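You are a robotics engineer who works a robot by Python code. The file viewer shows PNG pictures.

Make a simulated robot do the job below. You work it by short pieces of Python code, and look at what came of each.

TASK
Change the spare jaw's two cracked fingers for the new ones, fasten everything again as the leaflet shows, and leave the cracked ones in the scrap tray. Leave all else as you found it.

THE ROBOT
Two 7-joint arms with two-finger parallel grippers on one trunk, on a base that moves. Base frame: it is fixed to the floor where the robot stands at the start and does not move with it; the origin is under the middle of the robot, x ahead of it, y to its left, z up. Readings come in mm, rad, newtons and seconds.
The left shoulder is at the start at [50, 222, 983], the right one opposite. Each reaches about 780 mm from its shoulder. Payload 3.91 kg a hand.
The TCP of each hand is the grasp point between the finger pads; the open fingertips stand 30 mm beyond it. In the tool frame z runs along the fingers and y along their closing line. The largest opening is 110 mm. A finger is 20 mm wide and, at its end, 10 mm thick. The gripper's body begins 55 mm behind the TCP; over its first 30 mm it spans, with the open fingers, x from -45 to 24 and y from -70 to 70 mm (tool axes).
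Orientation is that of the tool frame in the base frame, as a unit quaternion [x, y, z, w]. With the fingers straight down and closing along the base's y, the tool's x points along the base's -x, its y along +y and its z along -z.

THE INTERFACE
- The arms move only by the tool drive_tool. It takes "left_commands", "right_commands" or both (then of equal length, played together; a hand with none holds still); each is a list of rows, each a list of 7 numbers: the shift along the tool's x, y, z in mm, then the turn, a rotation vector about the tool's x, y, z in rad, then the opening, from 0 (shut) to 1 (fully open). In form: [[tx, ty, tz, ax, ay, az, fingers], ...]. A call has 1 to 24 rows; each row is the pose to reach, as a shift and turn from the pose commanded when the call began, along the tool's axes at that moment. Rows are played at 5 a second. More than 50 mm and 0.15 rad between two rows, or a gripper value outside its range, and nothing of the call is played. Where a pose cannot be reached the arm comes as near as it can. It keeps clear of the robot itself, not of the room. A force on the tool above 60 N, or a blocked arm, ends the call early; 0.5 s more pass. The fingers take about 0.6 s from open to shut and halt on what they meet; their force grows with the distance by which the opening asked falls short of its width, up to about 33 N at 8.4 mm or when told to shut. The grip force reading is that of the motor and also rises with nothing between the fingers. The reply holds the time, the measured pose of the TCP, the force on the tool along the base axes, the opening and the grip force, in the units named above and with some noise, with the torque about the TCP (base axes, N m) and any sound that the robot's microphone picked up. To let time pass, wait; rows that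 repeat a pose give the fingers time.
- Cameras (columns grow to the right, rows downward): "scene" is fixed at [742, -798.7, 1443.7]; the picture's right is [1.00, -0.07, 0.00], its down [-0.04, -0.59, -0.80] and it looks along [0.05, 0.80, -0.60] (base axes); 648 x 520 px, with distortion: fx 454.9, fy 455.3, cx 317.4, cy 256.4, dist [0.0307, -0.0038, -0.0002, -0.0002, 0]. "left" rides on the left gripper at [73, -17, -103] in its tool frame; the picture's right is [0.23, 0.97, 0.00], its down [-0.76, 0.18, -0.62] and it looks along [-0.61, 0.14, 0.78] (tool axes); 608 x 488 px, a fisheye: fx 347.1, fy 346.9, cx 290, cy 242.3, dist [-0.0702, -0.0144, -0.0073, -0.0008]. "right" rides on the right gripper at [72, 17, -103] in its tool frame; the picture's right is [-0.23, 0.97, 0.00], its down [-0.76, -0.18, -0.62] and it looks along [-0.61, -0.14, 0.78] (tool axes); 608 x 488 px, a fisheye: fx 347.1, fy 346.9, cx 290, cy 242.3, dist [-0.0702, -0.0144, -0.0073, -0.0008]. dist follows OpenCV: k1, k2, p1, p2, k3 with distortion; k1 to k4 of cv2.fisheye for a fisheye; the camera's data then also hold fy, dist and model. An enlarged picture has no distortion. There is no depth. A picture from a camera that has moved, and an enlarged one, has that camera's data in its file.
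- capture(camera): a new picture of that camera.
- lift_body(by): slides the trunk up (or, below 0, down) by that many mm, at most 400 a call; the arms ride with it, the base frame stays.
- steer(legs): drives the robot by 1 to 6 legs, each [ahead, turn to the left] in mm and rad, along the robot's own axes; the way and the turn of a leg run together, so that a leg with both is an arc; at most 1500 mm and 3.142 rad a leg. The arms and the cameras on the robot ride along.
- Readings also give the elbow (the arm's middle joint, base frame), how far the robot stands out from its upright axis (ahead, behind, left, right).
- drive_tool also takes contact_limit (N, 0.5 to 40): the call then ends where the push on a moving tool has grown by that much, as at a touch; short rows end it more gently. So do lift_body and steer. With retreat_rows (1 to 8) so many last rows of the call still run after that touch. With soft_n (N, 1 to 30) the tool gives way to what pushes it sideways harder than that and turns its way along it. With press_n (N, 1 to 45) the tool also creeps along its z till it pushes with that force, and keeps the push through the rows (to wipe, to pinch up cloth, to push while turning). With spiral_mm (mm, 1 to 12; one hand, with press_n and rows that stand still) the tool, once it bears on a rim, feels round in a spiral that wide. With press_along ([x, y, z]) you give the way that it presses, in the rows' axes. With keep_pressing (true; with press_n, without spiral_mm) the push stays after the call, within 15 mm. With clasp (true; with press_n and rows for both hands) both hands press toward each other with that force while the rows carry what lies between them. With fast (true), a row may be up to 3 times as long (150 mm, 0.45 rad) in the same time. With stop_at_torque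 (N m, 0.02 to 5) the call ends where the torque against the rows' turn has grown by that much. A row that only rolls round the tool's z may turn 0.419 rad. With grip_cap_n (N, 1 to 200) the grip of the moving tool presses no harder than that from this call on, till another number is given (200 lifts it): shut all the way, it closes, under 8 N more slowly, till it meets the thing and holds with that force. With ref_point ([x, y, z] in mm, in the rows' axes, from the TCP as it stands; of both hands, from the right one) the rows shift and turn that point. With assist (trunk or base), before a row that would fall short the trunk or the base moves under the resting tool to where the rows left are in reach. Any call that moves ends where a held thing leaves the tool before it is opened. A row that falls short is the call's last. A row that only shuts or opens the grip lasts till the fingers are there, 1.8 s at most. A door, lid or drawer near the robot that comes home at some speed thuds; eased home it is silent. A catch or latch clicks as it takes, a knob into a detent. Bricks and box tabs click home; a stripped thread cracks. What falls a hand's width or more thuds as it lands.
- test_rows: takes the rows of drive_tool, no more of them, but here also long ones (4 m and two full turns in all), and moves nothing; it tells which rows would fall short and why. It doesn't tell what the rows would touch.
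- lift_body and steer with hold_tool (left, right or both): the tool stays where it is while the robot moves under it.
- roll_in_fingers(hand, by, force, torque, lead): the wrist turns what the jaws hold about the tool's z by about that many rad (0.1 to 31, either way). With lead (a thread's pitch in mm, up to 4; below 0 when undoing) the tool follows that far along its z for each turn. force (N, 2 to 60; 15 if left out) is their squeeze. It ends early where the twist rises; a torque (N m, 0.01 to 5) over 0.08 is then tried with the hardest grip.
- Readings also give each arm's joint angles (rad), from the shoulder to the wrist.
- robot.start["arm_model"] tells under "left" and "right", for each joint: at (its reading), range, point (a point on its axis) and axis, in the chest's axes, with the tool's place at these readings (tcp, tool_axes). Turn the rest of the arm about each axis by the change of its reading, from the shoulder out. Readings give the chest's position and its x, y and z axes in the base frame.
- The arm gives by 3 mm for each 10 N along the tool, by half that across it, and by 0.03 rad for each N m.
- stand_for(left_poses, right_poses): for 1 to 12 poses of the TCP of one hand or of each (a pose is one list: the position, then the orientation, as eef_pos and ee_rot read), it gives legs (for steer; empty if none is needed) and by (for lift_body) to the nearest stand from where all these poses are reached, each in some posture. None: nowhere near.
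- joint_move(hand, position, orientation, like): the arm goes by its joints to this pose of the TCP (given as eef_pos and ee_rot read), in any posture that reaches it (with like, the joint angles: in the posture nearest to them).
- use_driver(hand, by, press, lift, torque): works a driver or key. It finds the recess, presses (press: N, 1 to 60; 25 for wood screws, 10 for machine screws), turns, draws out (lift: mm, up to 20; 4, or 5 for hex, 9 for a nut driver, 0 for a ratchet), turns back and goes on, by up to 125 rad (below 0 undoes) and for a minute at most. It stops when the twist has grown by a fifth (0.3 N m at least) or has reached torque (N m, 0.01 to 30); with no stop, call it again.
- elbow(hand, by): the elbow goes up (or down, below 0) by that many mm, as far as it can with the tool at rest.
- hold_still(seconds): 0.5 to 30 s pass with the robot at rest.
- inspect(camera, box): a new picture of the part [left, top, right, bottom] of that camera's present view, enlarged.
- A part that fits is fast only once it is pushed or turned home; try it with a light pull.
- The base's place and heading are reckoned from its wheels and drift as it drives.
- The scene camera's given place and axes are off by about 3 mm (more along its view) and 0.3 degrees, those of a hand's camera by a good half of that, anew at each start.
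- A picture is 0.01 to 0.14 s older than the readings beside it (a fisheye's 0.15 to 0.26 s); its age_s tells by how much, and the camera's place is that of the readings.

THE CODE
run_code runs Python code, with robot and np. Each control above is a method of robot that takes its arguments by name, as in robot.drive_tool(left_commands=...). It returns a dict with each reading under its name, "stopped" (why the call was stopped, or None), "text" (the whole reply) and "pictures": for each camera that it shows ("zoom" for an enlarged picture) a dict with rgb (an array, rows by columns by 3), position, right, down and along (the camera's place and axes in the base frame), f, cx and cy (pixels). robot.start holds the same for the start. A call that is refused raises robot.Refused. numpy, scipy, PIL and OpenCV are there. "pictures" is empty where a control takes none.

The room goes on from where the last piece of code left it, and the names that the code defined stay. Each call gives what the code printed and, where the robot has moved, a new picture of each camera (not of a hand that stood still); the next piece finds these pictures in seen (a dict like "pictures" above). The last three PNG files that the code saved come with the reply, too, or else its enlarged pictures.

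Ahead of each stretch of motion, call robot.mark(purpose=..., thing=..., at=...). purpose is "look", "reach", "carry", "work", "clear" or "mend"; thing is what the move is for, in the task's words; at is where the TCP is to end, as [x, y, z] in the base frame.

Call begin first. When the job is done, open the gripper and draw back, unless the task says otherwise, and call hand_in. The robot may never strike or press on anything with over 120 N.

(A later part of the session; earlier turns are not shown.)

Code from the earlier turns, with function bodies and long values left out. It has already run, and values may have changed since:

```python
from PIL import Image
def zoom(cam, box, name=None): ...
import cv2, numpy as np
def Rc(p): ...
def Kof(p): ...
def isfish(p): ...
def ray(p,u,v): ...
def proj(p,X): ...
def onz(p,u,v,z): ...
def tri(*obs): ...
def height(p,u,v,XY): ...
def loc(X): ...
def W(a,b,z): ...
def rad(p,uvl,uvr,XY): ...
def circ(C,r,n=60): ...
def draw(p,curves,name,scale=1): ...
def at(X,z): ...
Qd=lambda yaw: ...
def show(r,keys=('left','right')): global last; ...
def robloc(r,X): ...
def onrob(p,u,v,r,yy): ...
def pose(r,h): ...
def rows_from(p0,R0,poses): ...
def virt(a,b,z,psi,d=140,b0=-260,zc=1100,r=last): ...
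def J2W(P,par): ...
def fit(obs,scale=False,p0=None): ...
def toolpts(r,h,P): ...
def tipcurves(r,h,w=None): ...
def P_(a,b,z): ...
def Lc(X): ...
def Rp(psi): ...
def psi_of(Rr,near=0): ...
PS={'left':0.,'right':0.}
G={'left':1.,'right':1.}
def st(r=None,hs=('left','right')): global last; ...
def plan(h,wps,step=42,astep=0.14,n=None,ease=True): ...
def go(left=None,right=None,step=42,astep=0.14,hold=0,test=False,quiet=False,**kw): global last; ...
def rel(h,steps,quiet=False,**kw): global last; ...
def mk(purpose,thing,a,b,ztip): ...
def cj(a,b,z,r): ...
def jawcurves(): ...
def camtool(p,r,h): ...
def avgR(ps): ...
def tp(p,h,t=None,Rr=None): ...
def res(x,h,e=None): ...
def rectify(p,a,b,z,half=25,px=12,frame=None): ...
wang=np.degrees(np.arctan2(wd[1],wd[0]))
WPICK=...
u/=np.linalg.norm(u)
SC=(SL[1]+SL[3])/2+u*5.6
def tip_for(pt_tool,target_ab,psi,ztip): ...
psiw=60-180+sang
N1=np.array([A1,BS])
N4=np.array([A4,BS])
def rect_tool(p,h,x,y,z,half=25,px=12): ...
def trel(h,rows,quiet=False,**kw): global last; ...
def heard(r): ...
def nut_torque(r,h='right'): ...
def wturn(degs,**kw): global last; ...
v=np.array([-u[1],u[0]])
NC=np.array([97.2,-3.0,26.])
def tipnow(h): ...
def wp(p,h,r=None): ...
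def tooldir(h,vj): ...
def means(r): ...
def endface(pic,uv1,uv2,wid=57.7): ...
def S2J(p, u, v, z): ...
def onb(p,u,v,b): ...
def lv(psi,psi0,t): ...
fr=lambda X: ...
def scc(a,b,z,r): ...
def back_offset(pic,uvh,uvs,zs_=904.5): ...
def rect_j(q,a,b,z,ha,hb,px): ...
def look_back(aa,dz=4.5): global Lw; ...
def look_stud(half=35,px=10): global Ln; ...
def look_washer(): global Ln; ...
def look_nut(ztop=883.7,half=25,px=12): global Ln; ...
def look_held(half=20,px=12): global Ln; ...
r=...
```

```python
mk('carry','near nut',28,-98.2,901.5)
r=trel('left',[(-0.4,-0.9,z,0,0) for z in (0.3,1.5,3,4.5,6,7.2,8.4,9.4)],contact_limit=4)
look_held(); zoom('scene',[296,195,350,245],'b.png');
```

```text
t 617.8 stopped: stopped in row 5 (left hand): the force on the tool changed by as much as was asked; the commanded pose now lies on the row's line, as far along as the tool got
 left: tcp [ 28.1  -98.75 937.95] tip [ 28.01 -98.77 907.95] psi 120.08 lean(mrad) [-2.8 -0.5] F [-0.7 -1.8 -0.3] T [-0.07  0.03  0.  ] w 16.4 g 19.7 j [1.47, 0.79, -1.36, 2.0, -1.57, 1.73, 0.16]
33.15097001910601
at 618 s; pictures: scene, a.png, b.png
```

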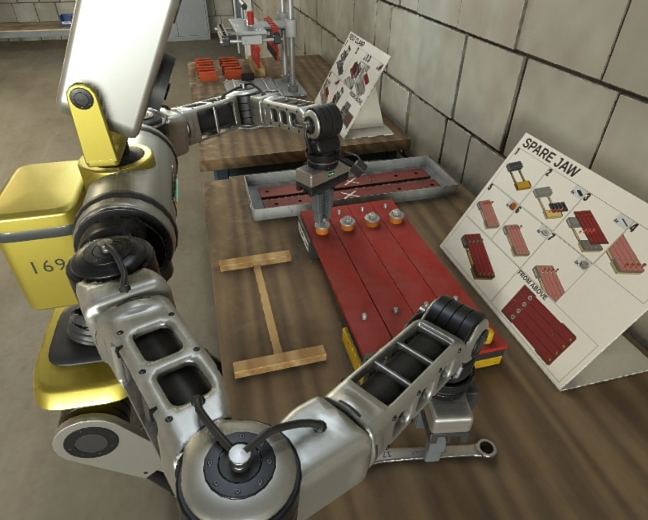

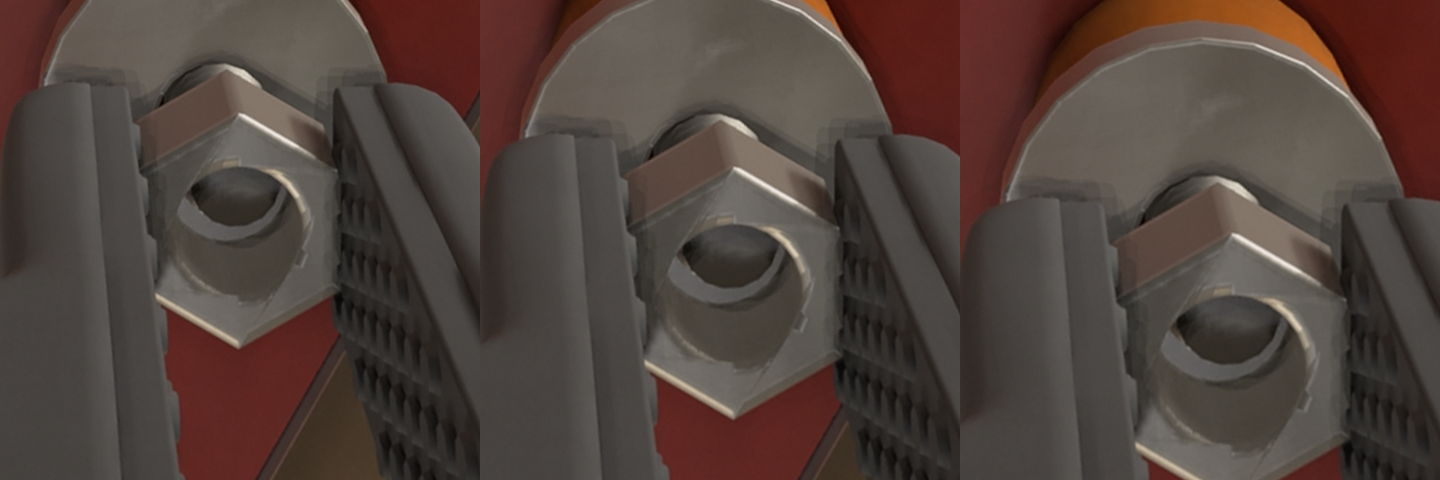

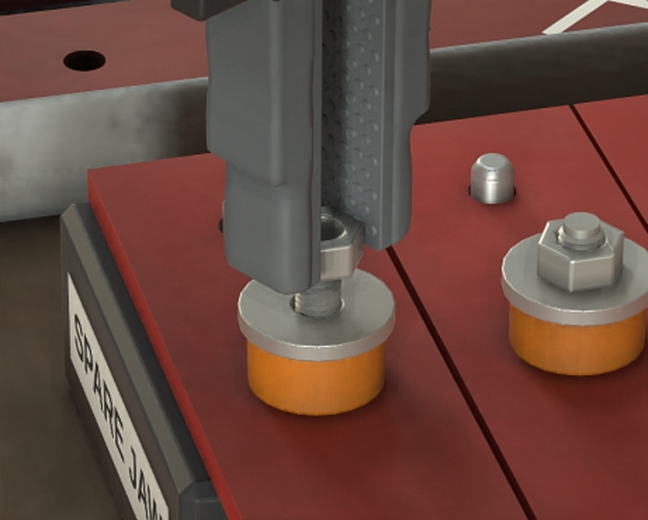

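```python
r=trel('left',[(-0.1,0.8,z,0,0) for z in (0,1.2,2.4,3.6,4.8,6,7.2,8.2)],contact_limit=5)
look_held(); zoom('scene',[296,195,350,245],'b.png');
```

```text
t 620.1 stopped: stopped in row 8 (left hand): the force on the tool changed by as much as was asked; the commanded pose now lies on the row's line, as far along as the tool got
 left: tcp [ 28.97 -97.39 932.45] tip [ 28.92 -97.36 902.45] psi 120.19 lean(mrad) [-1.6  1.2] F [ 0.2 -1.1  0.9] T [-0.06 -0.03  0.  ] w 16.4 g 19.4 j [1.46, 0.79, -1.36, 2.01, -1.58, 1.72, 0.17]
27.65091013835172
at 620 s; pictures: scene, left, a.png, b.png
```

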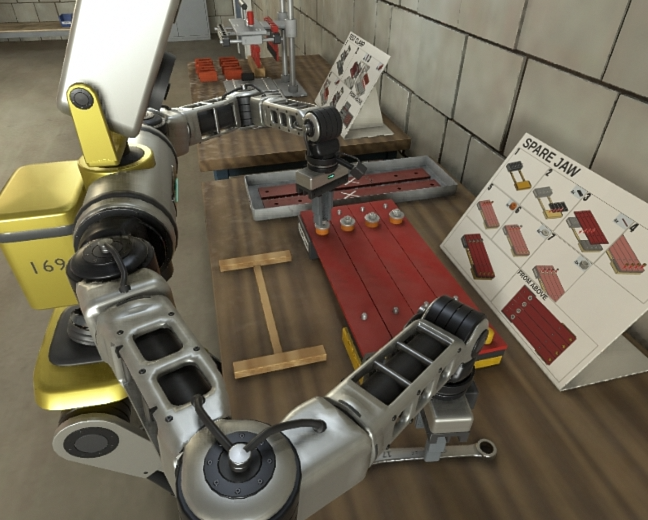

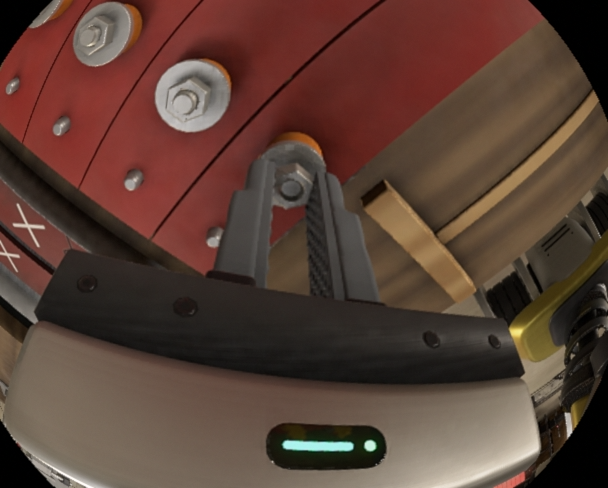

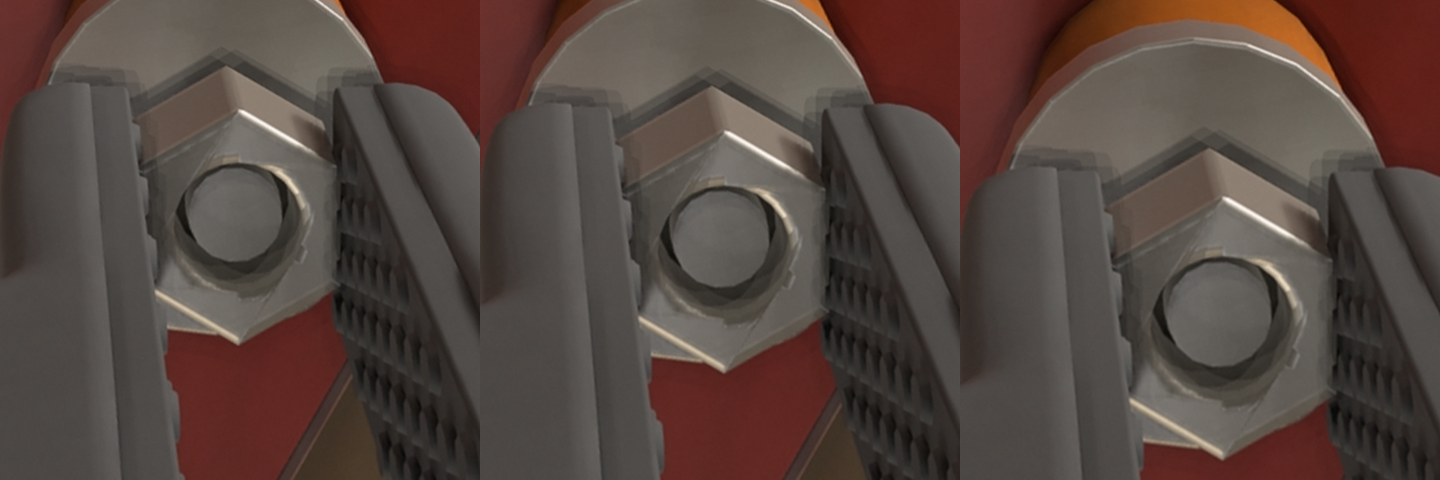

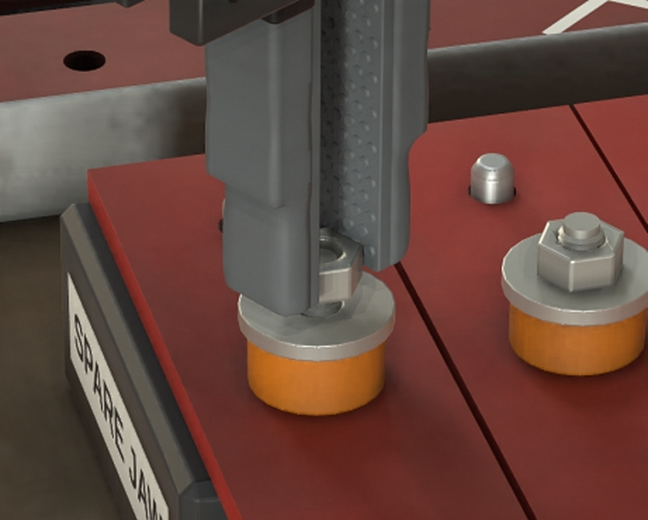

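```python
mk('work','near nut',28.9,-97.6,896)
r=robot.roll_in_fingers(hand='left',by=31,force=15,lead=1.5)
print([l for l in r['text'].split('\n') if not l.startswith(('left_','right_'))][-4:]); st(r,['left']); G['left']=r['left_width']/110
look_held(); zoom('scene',[296,195,350,245],'b.png');
```

```text
['chest position: [455.2, -162.8, 1101.4]', 'chest axes: [[0.9835, 0.181, 0.0], [-0.181, 0.9835, 0.0], [0.0, 0.0, 1.0]]', 'fingers rolled: 21.642', 'strokes: 8']
t 684.7 stopped: None
 left: tcp [ 28.41 -98.2  928.45] tip [ 28.73 -98.22 898.45] psi -40.91 lean(mrad) [10.7 -0.8] F [ 0.4 -0.1 -0.2] T [-0.03  0.01  0.03] w 26.5 g 0.1 j [1.31, 0.76, -1.2, 2.02, -1.67, 1.82, -2.65]
23.65258879307669
at 685 s; pictures: scene, left, a.png, b.png
```

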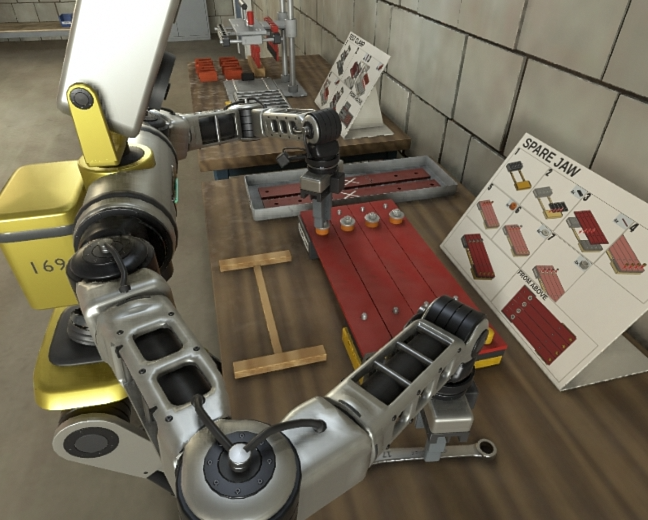

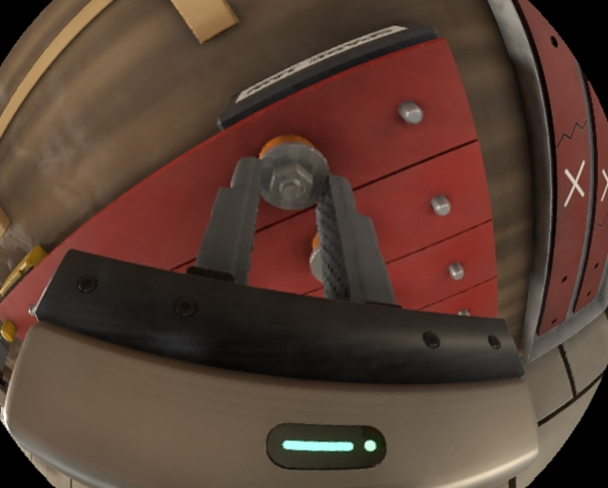

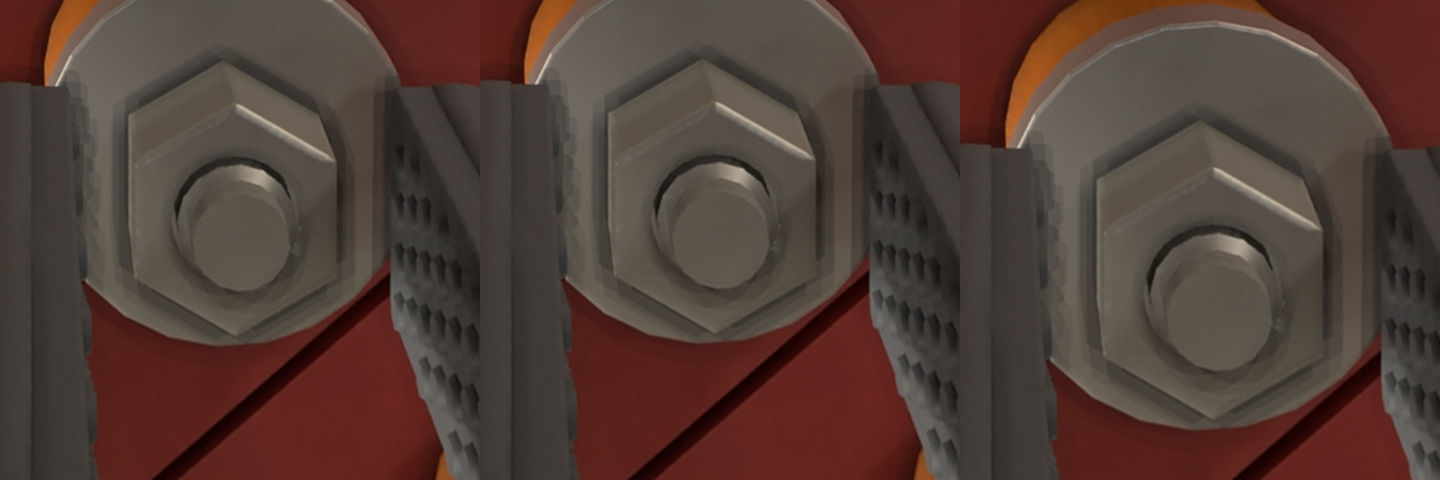

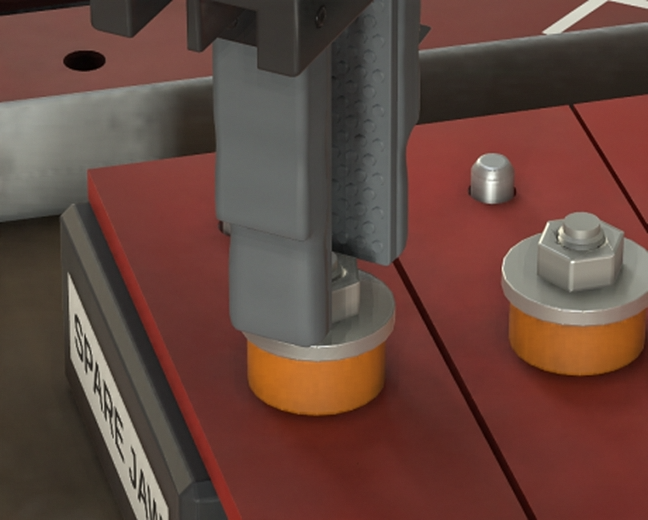

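```python
r=robot.roll_in_fingers(hand='left',by=12,force=15,lead=1.5)
print([l for l in r['text'].split('\n') if not l.startswith(('left_','right_'))][-4:]); st(r,['left']); G['left']=r['left_width']/110
look_held(); zoom('scene',[296,195,350,245],'b.png');
```

```text
['chest axes: [[0.9835, 0.181, 0.0], [-0.181, 0.9835, 0.0], [0.0, 0.0, 1.0]]', 'fingers rolled: 3.857', 'strokes: 5', 'stopped: it turns too hard, or the strokes slip, at about 0.36 N m']
t 720.4 stopped: it turns too hard, or the strokes slip, at about 0.36 N m
 left: tcp [ 28.6  -98.24 927.95] tip [ 28.43 -98.19 897.95] psi -201.11 lean(mrad) [-5.8  1.6] F [0.2 0.4 0.1] T [ 0.02  0.04 -0.05] w 26.7 g 0.0 j [1.2, 0.72, -1.07, 2.0, -1.72, 1.92, 0.82]
23.15139009041377
at 720 s; pictures: scene, left, a.png, b.png
```

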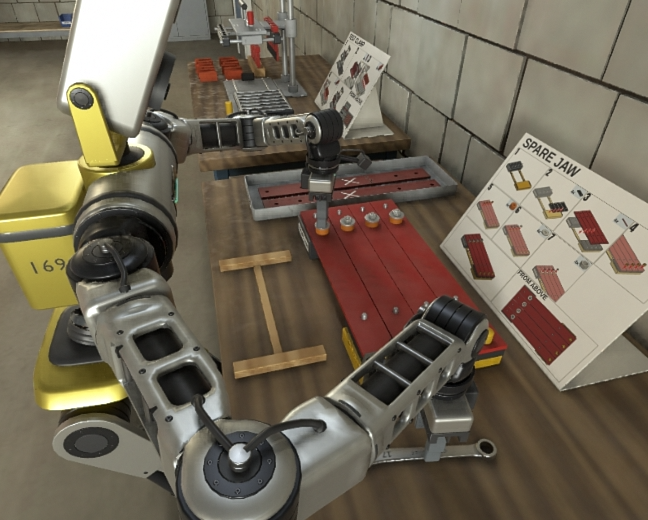

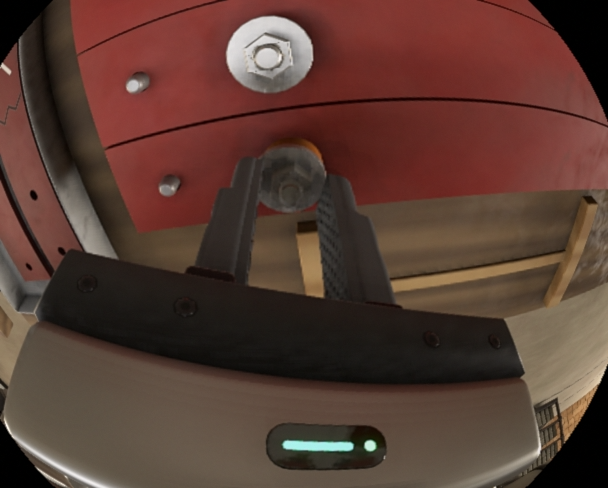

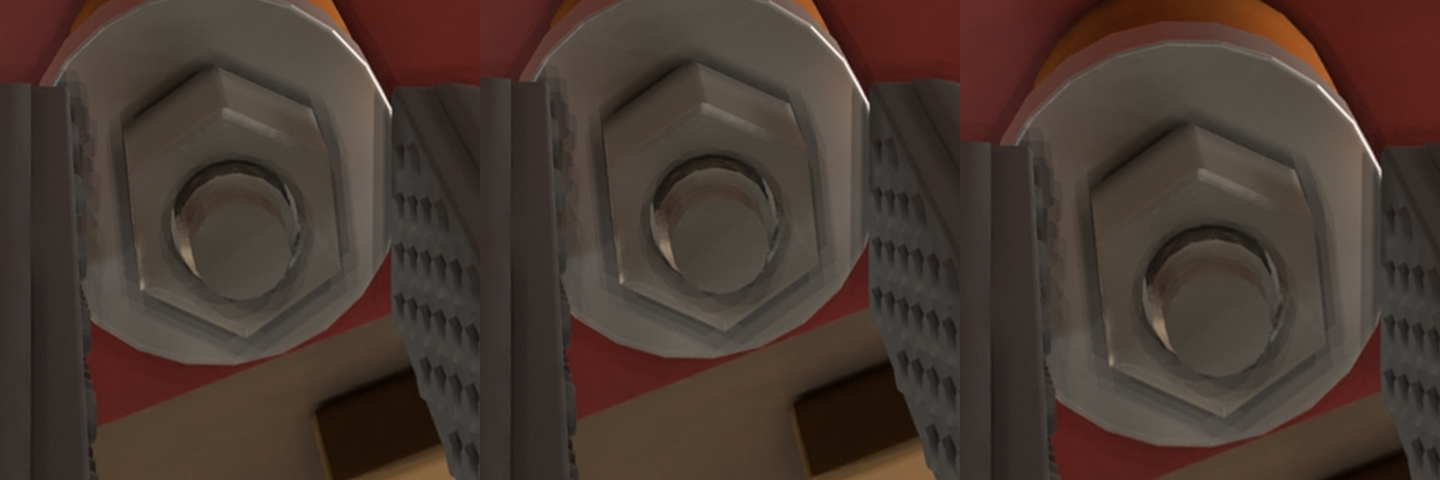

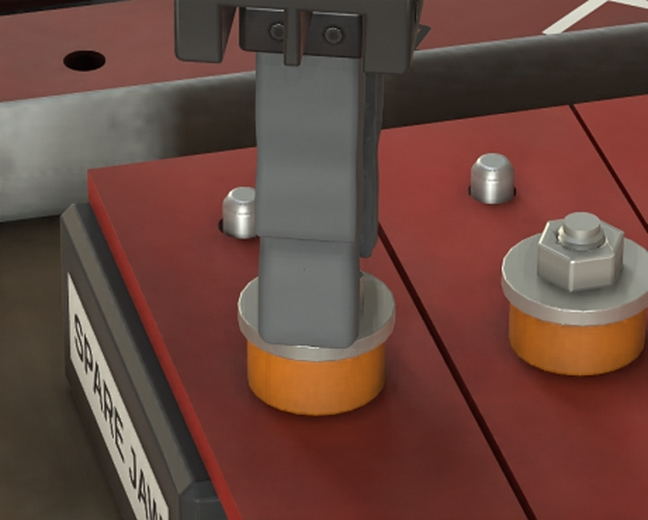

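```python
PS['left']+=360
zoom('scene',[540,195,648,295],'a.png'); zoom('scene',[440,125,648,395],'b.png');
print(SC,NC,u,v,psiw,WPICK,wang,N1,N4)
```

```text
[94.875 -1.973 22.9  ] [97.2 -3.  26. ] [ 0.963 -0.27   0.   ] [0.27  0.963] -135.6739774451171 (array([  41.866, -621.112,  818.951]), np.float64(-10.439856431667058)) -10.578688493533557 [ 29.2 -98. ] [207.4 -98. ]
at 720 s; pictures: a.png, b.png
```

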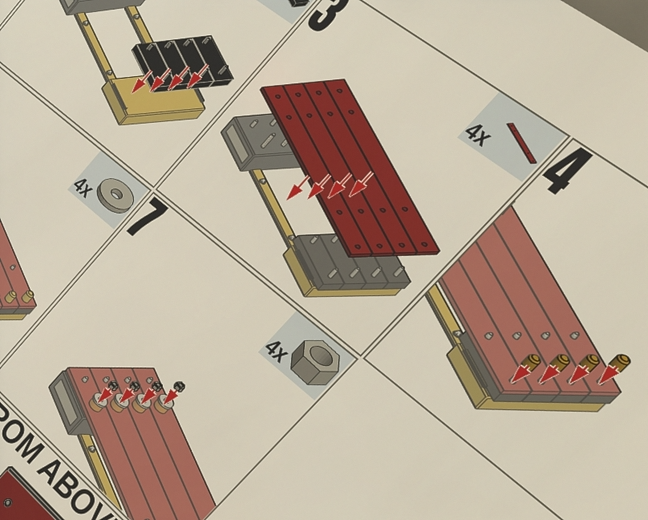

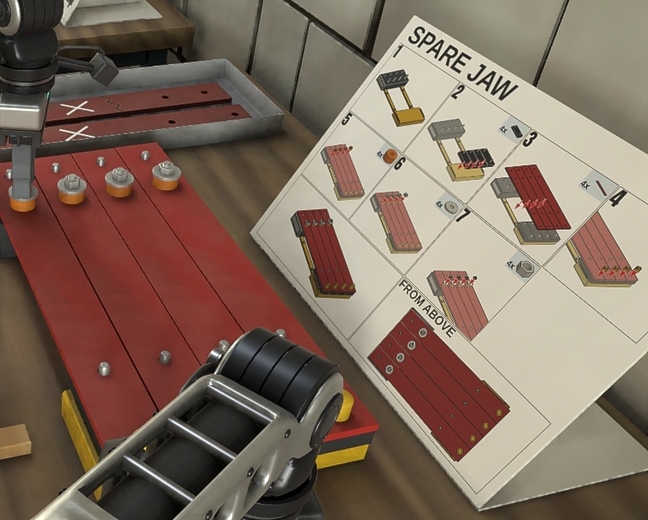

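```python
pr=robot.capture(camera='right')['pictures']['right']
zz=30+tipnow('right')[2]-825
im,f_=rect_tool(pr,'right',30,0,zz,half=110,px=4); Image.fromarray(im).save('a.png'); Image.fromarray(pr['rgb']).save('b.png'); print(zz); st()
```

```text
57.65091015760527
t 720.4 stopped: it turns too hard, or the strokes slip, at about 0.36 N m
 left: tcp [ 28.6  -98.24 927.95] tip [ 28.43 -98.19 897.95] psi 158.89 lean(mrad) [-5.8  1.6] F [0.2 0.4 0.1] T [ 0.02  0.04 -0.05] w 26.7 g 0.0 j [1.2, 0.72, -1.07, 2.0, -1.72, 1.92, 0.82]
 right: tcp [  43.24 -618.36  882.65] tip [  43.23 -618.42  852.65] psi -10.55 lean(mrad) [-0.4 -2. ] F [-0.  -0.1  0.3] T [ 0.03 -0.02  0.02] w 39.2 g 0.0 j [1.57, 1.26, -1.67, 1.84, -1.6, 1.48, -2.38]
at 720 s; pictures: a.png, b.png
```

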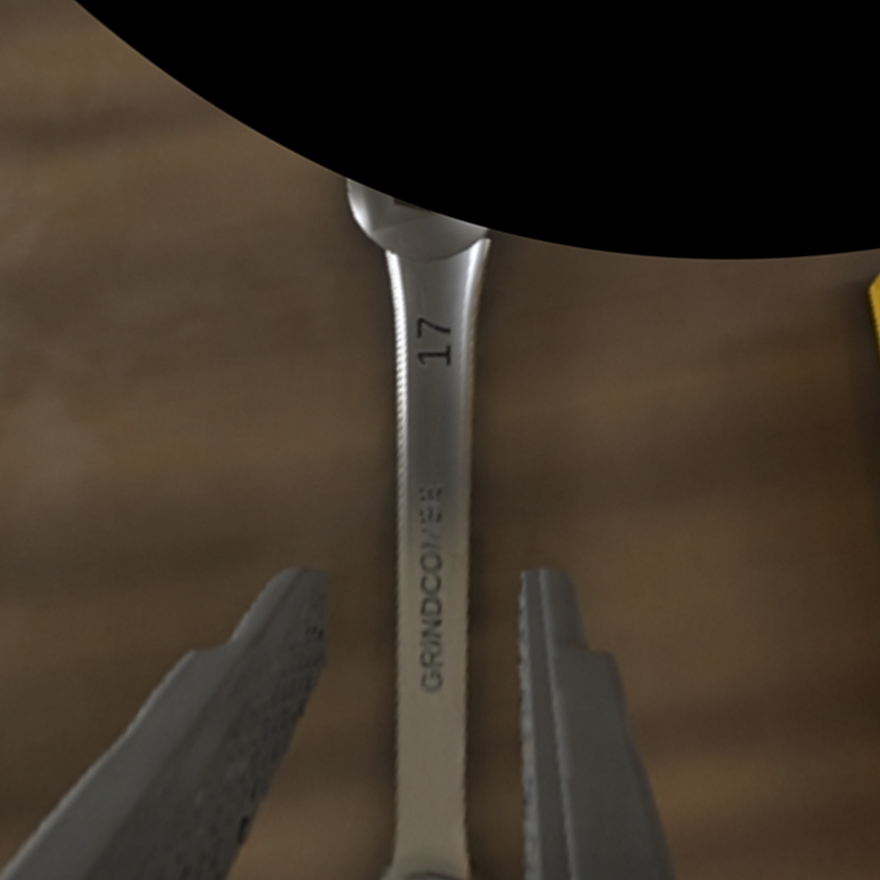

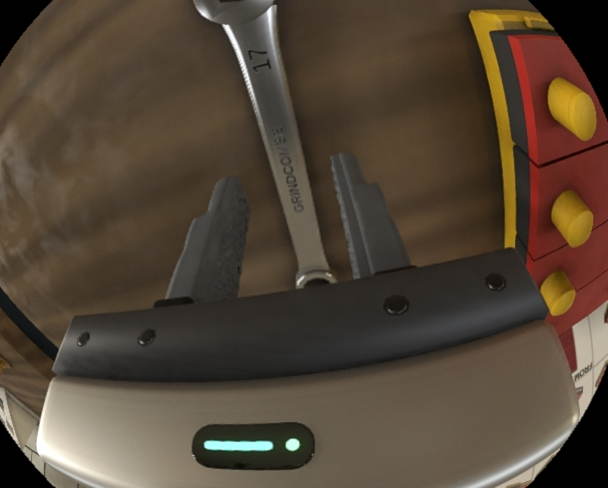

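```python
mk('reach','wrench',42.2,-620.7,820)
r=go(left=[(28.5,-98.2,916,159,28),(20,-30,975,150,45),(0,95,1010,140,60)],right=[(42.2,-620.7,822.5,-10.5,34)])
dz=tipnow('right')[2]-819.6
r=trel('right',[(0,0,dz/2,0,30),(0,0,dz,0,26)],contact_limit=5)
r=trel('right',[(0,0,0,0,0)]*2,grip_cap_n=200)
pw=zoom("right",[120,0,460,10]); im,f_=rect_tool(pw,'right',95,-2,22.9,half=35,px=10); Image.fromarray(im).save('a.png')
```

```text
t 722.5 stopped: None
 left: tcp [   1.39   93.44 1041.35] tip [   1.33   93.47 1011.35] psi 139.67 lean(mrad) [-1.8  0.9] F [-0.1 -0.1  1. ] T [ 0.04  0.   -0.02] w 60.0 g 0.0 j [1.67, 1.31, -1.24, 1.94, -1.38, 1.96, -0.02]
 right: tcp [  43.45 -619.93  850.75] tip [  43.27 -619.95  820.75] psi -10.55 lean(mrad) [-6.3 -0.9] F [-1.  -0.5 -0.2] T [-0.01  0.01 -0.01] w 34.6 g 0.0 j [1.52, 1.24, -1.71, 1.82, -1.64, 1.4, -2.38]
t 723.3 stopped: None
 right: tcp [  44.24 -620.08  848.25] tip [  44.05 -620.1   818.25] psi -10.55 lean(mrad) [-6.3 -0.9] F [-0.2  0.2  1.5] T [-0.   -0.01 -0.01] w 26.6 g 0.1 j [1.52, 1.24, -1.71, 1.82, -1.64, 1.39, -2.38]
t 724.1 stopped: None
 right: tcp [  44.22 -620.18  848.05] tip [  44.03 -620.2   818.05] psi -10.55 lean(mrad) [-6.3 -0.9] F [ 0.2 -0.1 -0.3] T [ 0.04 -0.01 -0.01] w 17.1 g 32.8 j [1.52, 1.24, -1.71, 1.82, -1.64, 1.39, -2.38]
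at 724 s; pictures: scene, right, left, a.png
```

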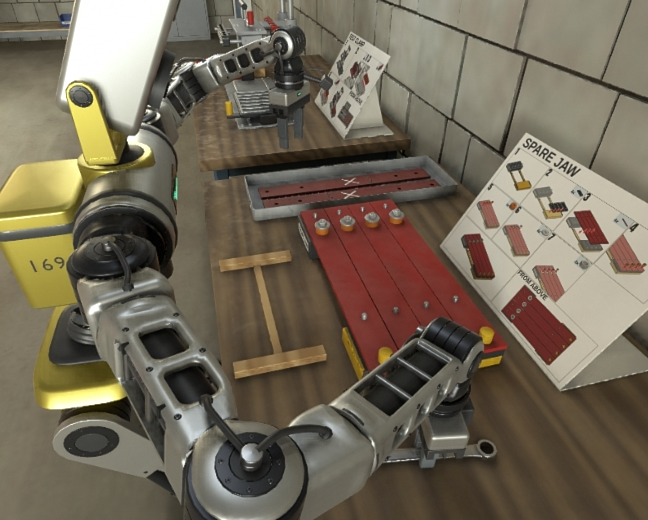

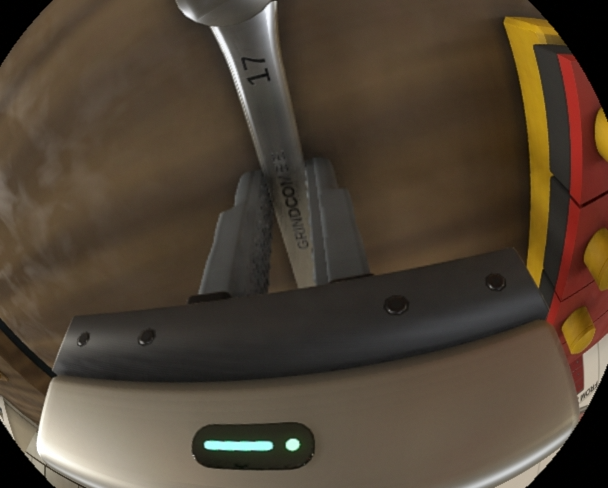

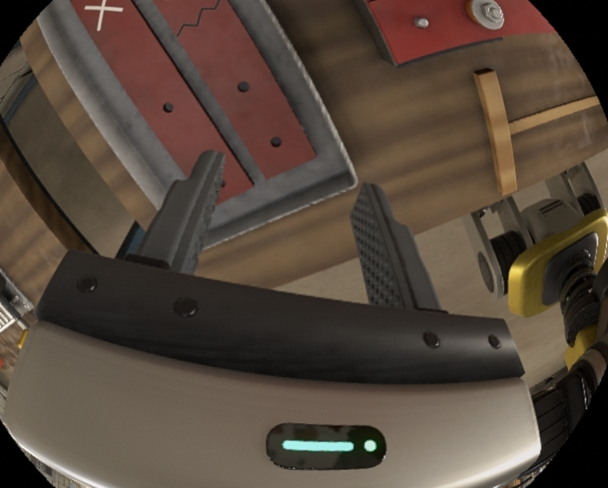

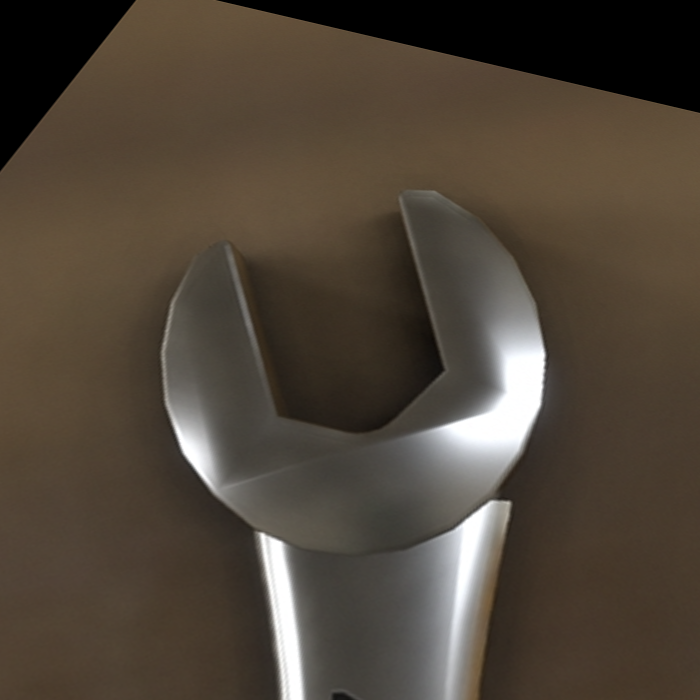

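```python
WP2=(tipnow('right').copy(),PS['right'])
SC=np.array([95.4,-2.2,22.9]); ua=np.radians(-14.8); u=np.array([np.cos(ua),np.sin(ua),0]); v=np.array([-np.sin(ua),np.cos(ua)])
def prepose(N,mouth,back,z):
    d=np.array([np.cos(np.radians(mouth)),np.sin(np.radians(mouth))])
    return tip_for(SC,np.array(N)-back*d,mouth-194.8,z)
pp=prepose(N1,105.1,27,894.8); print(pp)
path=[(43.5,-620,870,-10.5,0),(40,-520,932,-35,0),(52,-330,932,-75,0),prepose(N1,105.1,38,908),pp]
go(right=path,test=True)
go(right=path+[prepose(N1,105.1,0,894.8),prepose(N1,60,0,894.8)],test=True)
go(right=path+[prepose(N4,81,27,915),prepose(N4,81,0,894.8),prepose(N4,45,0,894.8)],test=True)
```

```text
(np.float64(38.93310252581324), np.float64(-219.45493419371445), 894.8, -89.70000000000002, 0)
14 rows; every row is in reach
20 rows; every row is in reach
23 rows; every row is in reach
at 724 s; pictures: scene
```

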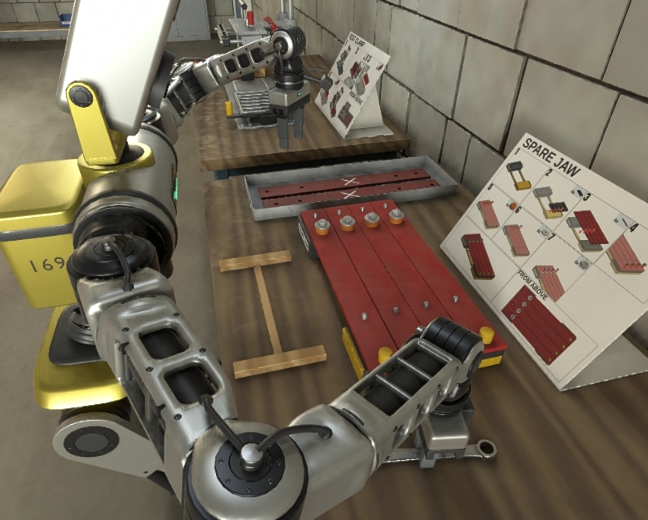

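```python
pp=prepose(N1,105.1,29,896)
path=[(43.5,-620,870,-10.5,0),(40,-520,932,-35,0),(52,-330,932,-75,0),prepose(N1,105.1,40,909),pp]
mk('carry','wrench',*pp[:3])
r=go(right=path,hold=3)
def look_w(xc=112,yc=-6):
    global pw
    pw=zoom("right",[120,0,460,10]); zz=30+tipnow('right')[2]-901.5
    i1,_=rect_tool(pw,'right',xc,yc,22.9,half=32,px=11); i2,_=rect_tool(pw,'right',xc,yc,zz,half=32,px=11)
    Image.fromarray(np.hstack([i1,i2])).save('a.png'); print(zz)
look_w(); zoom('scene',[296,195,360,255],'b.png');
```

```text
t 727.6 stopped: None
 right: tcp [  36.08 -220.39  928.15] tip [  36.17 -220.32  898.15] psi -89.50 lean(mrad) [3.1 2.6] F [-0.2 -0.7 -0.9] T [ 0.01  0.01 -0.01] w 17.1 g 33.1 j [1.68, 0.14, -1.65, 1.6, -1.47, 1.51, -0.13]
26.65109028060806
at 728 s; pictures: scene, right, a.png, b.png
```

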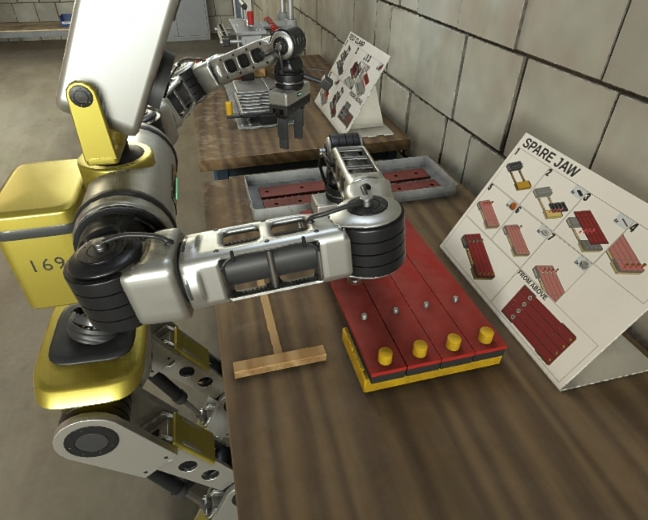

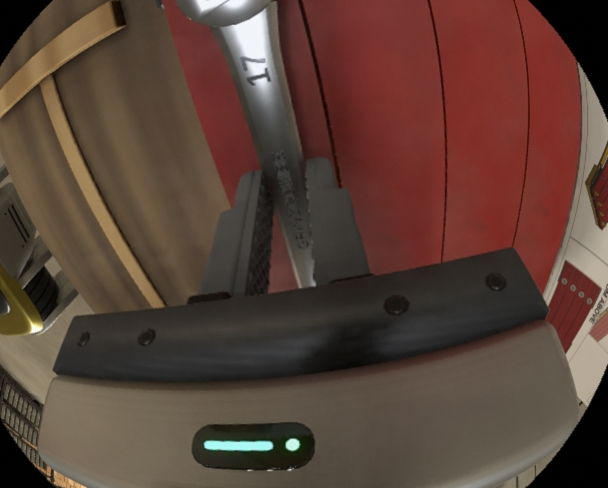

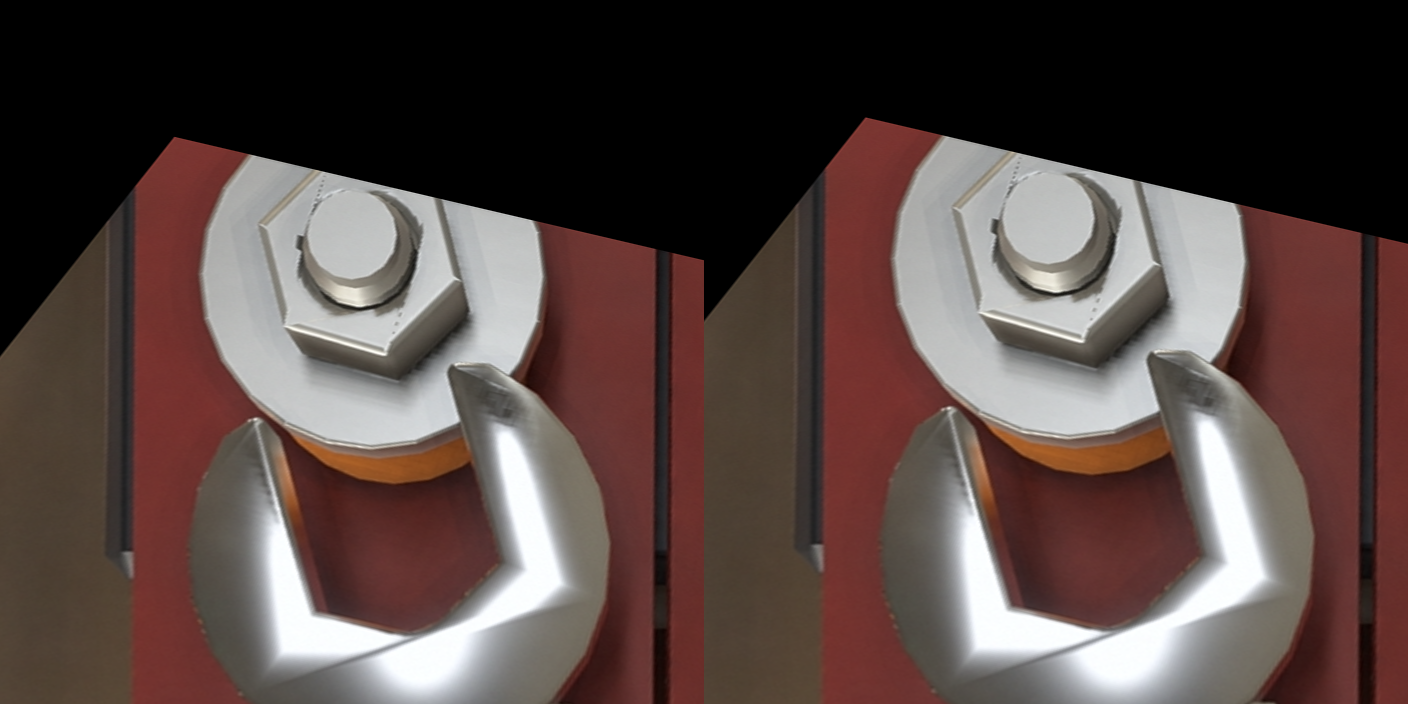

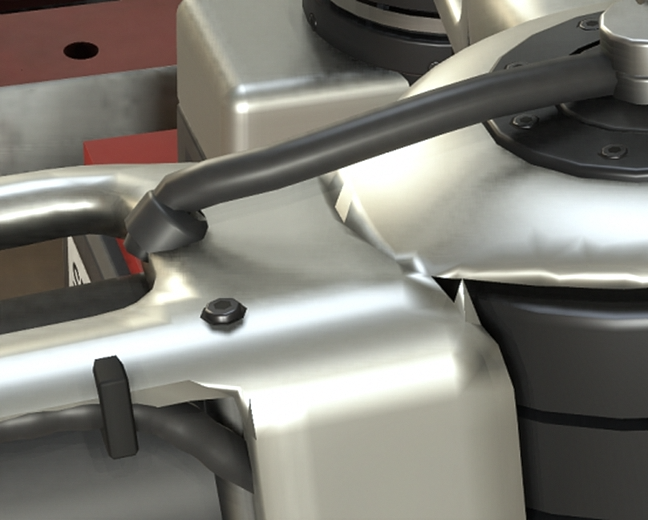

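```python
def wmove(steps,**kw):
    return trel('right',[tuple((du*u[:2]+dv*v))+(dz,0,0) for du,dv,dz in steps],**kw)
mk('reach','near nut',*prepose(N1,105.1,0,894.8)[:3])
r=wmove([(3,3.3,2),(7,3.4,3.0),(7,3.4,3.0),(7,3.4,3.0)])
look_w(108,-6)
```

```text
t 728.5 stopped: None
 right: tcp [  37.15 -212.66  925.15] tip [  37.28 -212.54  895.15] psi -89.50 lean(mrad) [4.6 3.8] F [ 0.9 -0.5 -0.7] T [ 0.07 -0.    0.05] w 17.1 g 32.9 j [1.67, 0.12, -1.65, 1.57, -1.47, 1.5, -0.13]
23.65139043128363
at 729 s; pictures: scene, right, a.png
```

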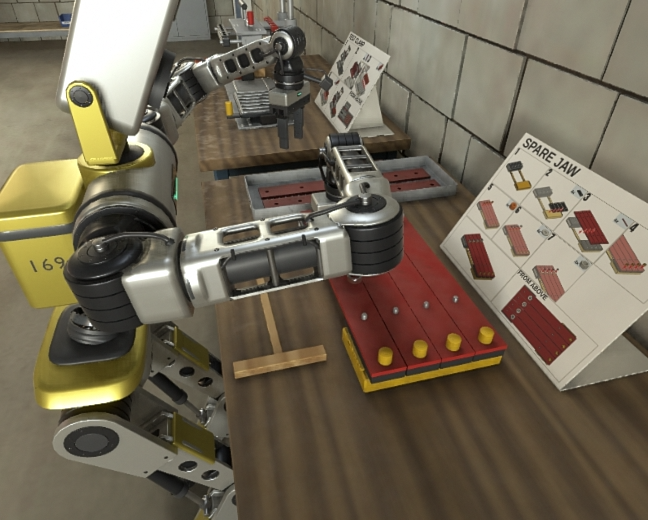

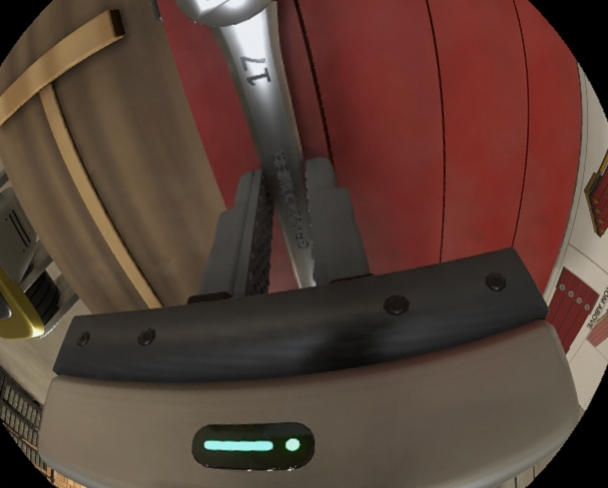

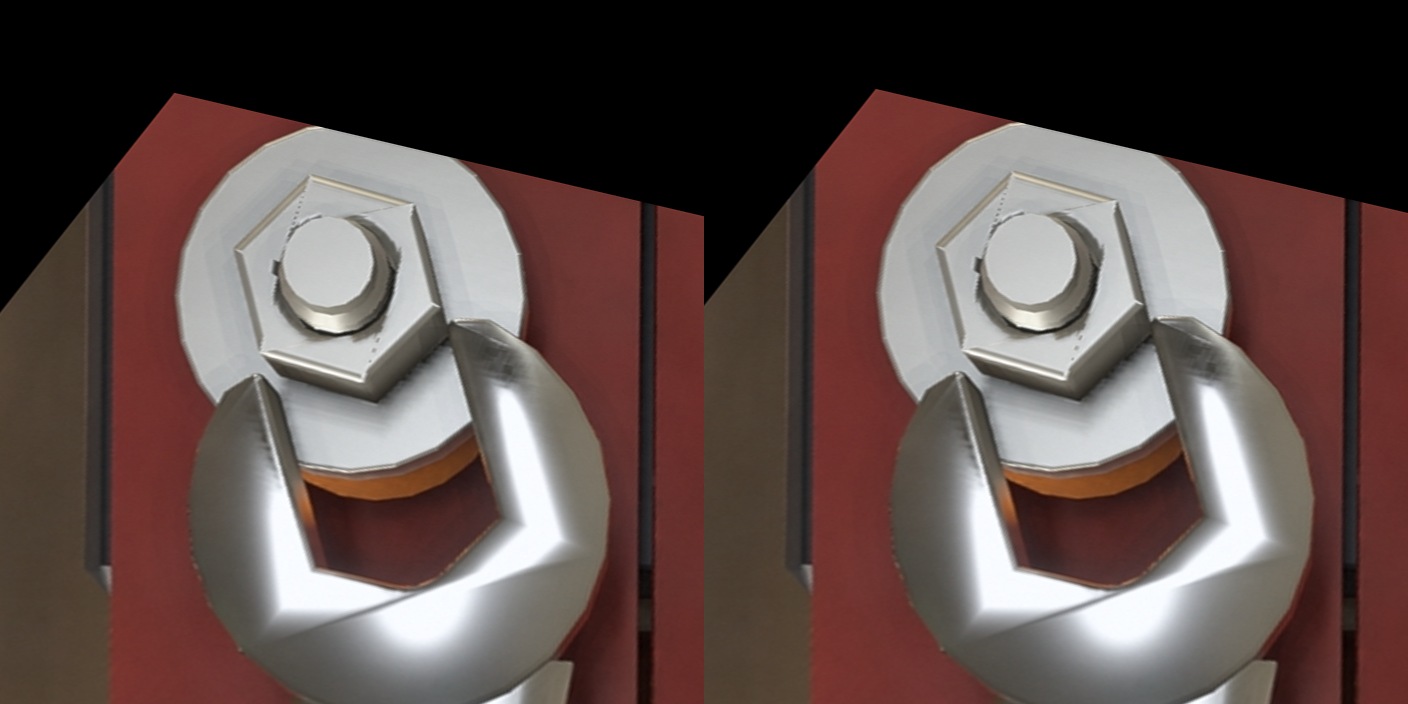

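```python
r=wmove([(d,0,0) for d in (2,4,7,10,13,16,18.5,20)],contact_limit=6)
look_w(104,-5)
```

```text
t 729.7 stopped: stopped in row 4 (right hand): the force on the tool changed by as much as was asked; the commanded pose now lies on the row's line, as far along as the tool got
 right: tcp [  37.58 -210.91  924.35] tip [  37.72 -210.79  894.35] psi -89.50 lean(mrad) [4.6 3.8] F [-0.8  0.2 -1.3] T [0.06 0.03 0.05] w 17.1 g 32.7 j [1.67, 0.11, -1.65, 1.57, -1.48, 1.5, -0.14]
22.851390431283562
at 730 s; pictures: scene, a.png
```

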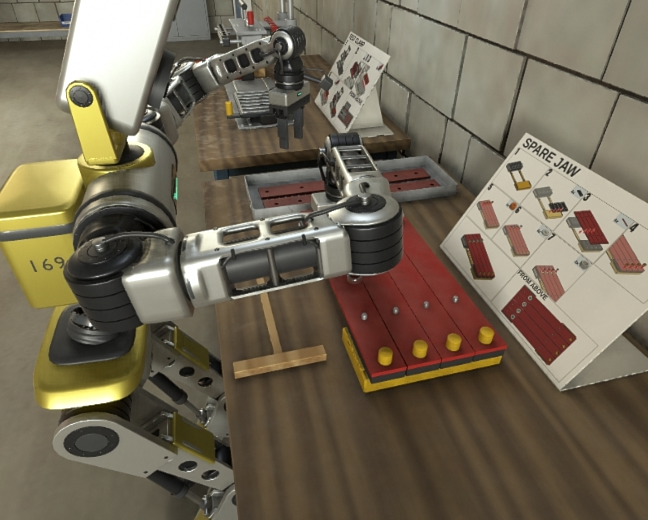

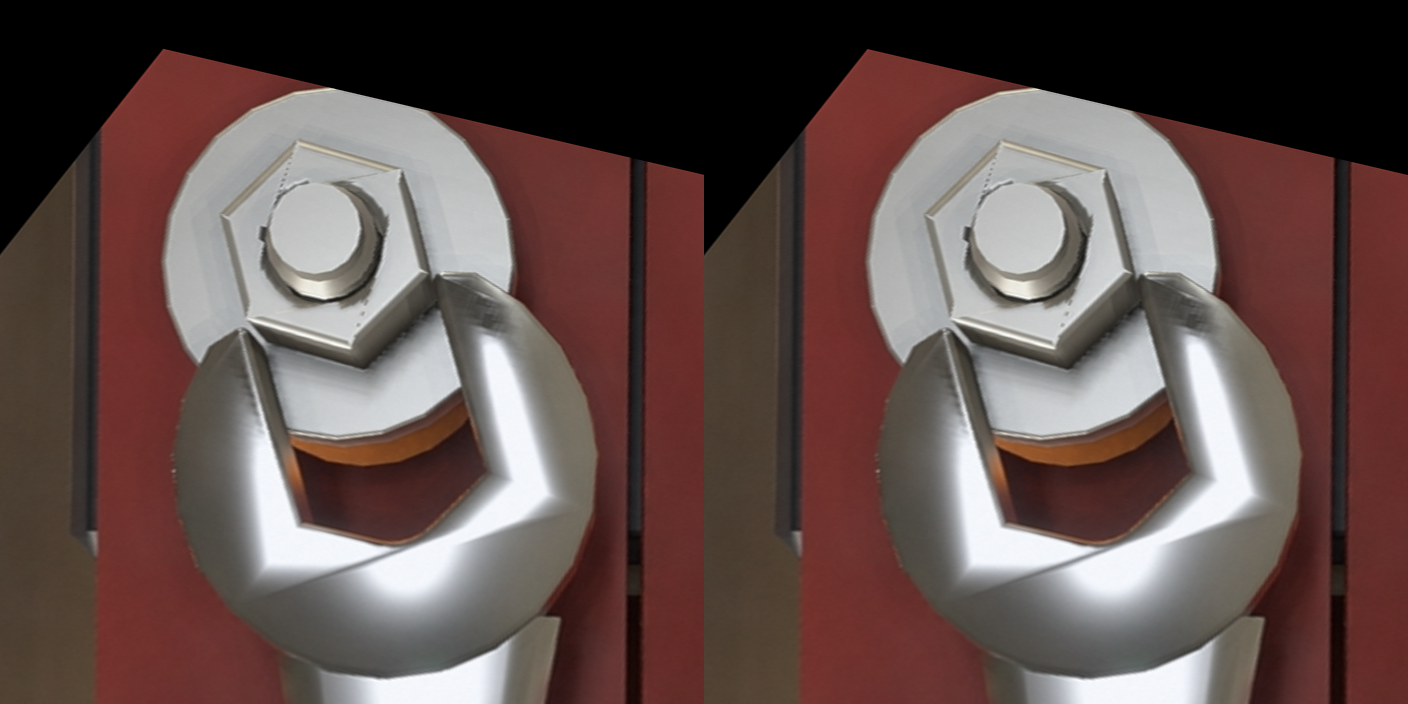

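```python
print(r['text'][-900:])
pz=zoom("right",[150,0,330,6])
i1,_=rect_tool(pz,'right',111,-6.5,22.9,half=15,px=30); Image.fromarray(i1).save('a.png'); Image.fromarray(pz['rgb']).save('b.png')
```

```text
er_force: 0.0
left_joint angles: [1.679, 1.306, -1.251, 1.939, -1.379, 1.958, -0.019]
left_elbow: [507.0, 358.3, 1119.0]
right_eef_pos: [841.3, -42.3, 925.9]
right_ee_rot: [0.634, 0.773, 0.003, 0.0]
right_force: [-0.8, 0.1, -1.3]
right_ft_torque: [0.05, 0.04, 0.05]
right_width: 17.1
right_gripper_force: 32.7
right_joint angles: [1.672, 0.11, -1.648, 1.569, -1.475, 1.501, -0.136]
right_elbow: [838.1, -332.2, 1129.8]
right joints allow a turn about the tool's z of: [3.142, -2.793]
trunk travel left (down, up): [-347.0, 136.0]
robot x, y, heading: [453.8, -163.2, 0.184]
stands out: [458.0, 293.0, 569.0, 293.0]
chest position: [454.9, -162.0, 1105.1]
chest axes: [[0.9835, 0.1811, 0.0], [-0.1811, 0.9835, -0.0002], [0.0, 0.0002, 1.0]]
stopped in row 4 (right hand): the force on the tool changed by as much as was asked; the commanded pose now lies on the row's line, as far along as the tool got
at 730 s; pictures: a.png, b.png
```

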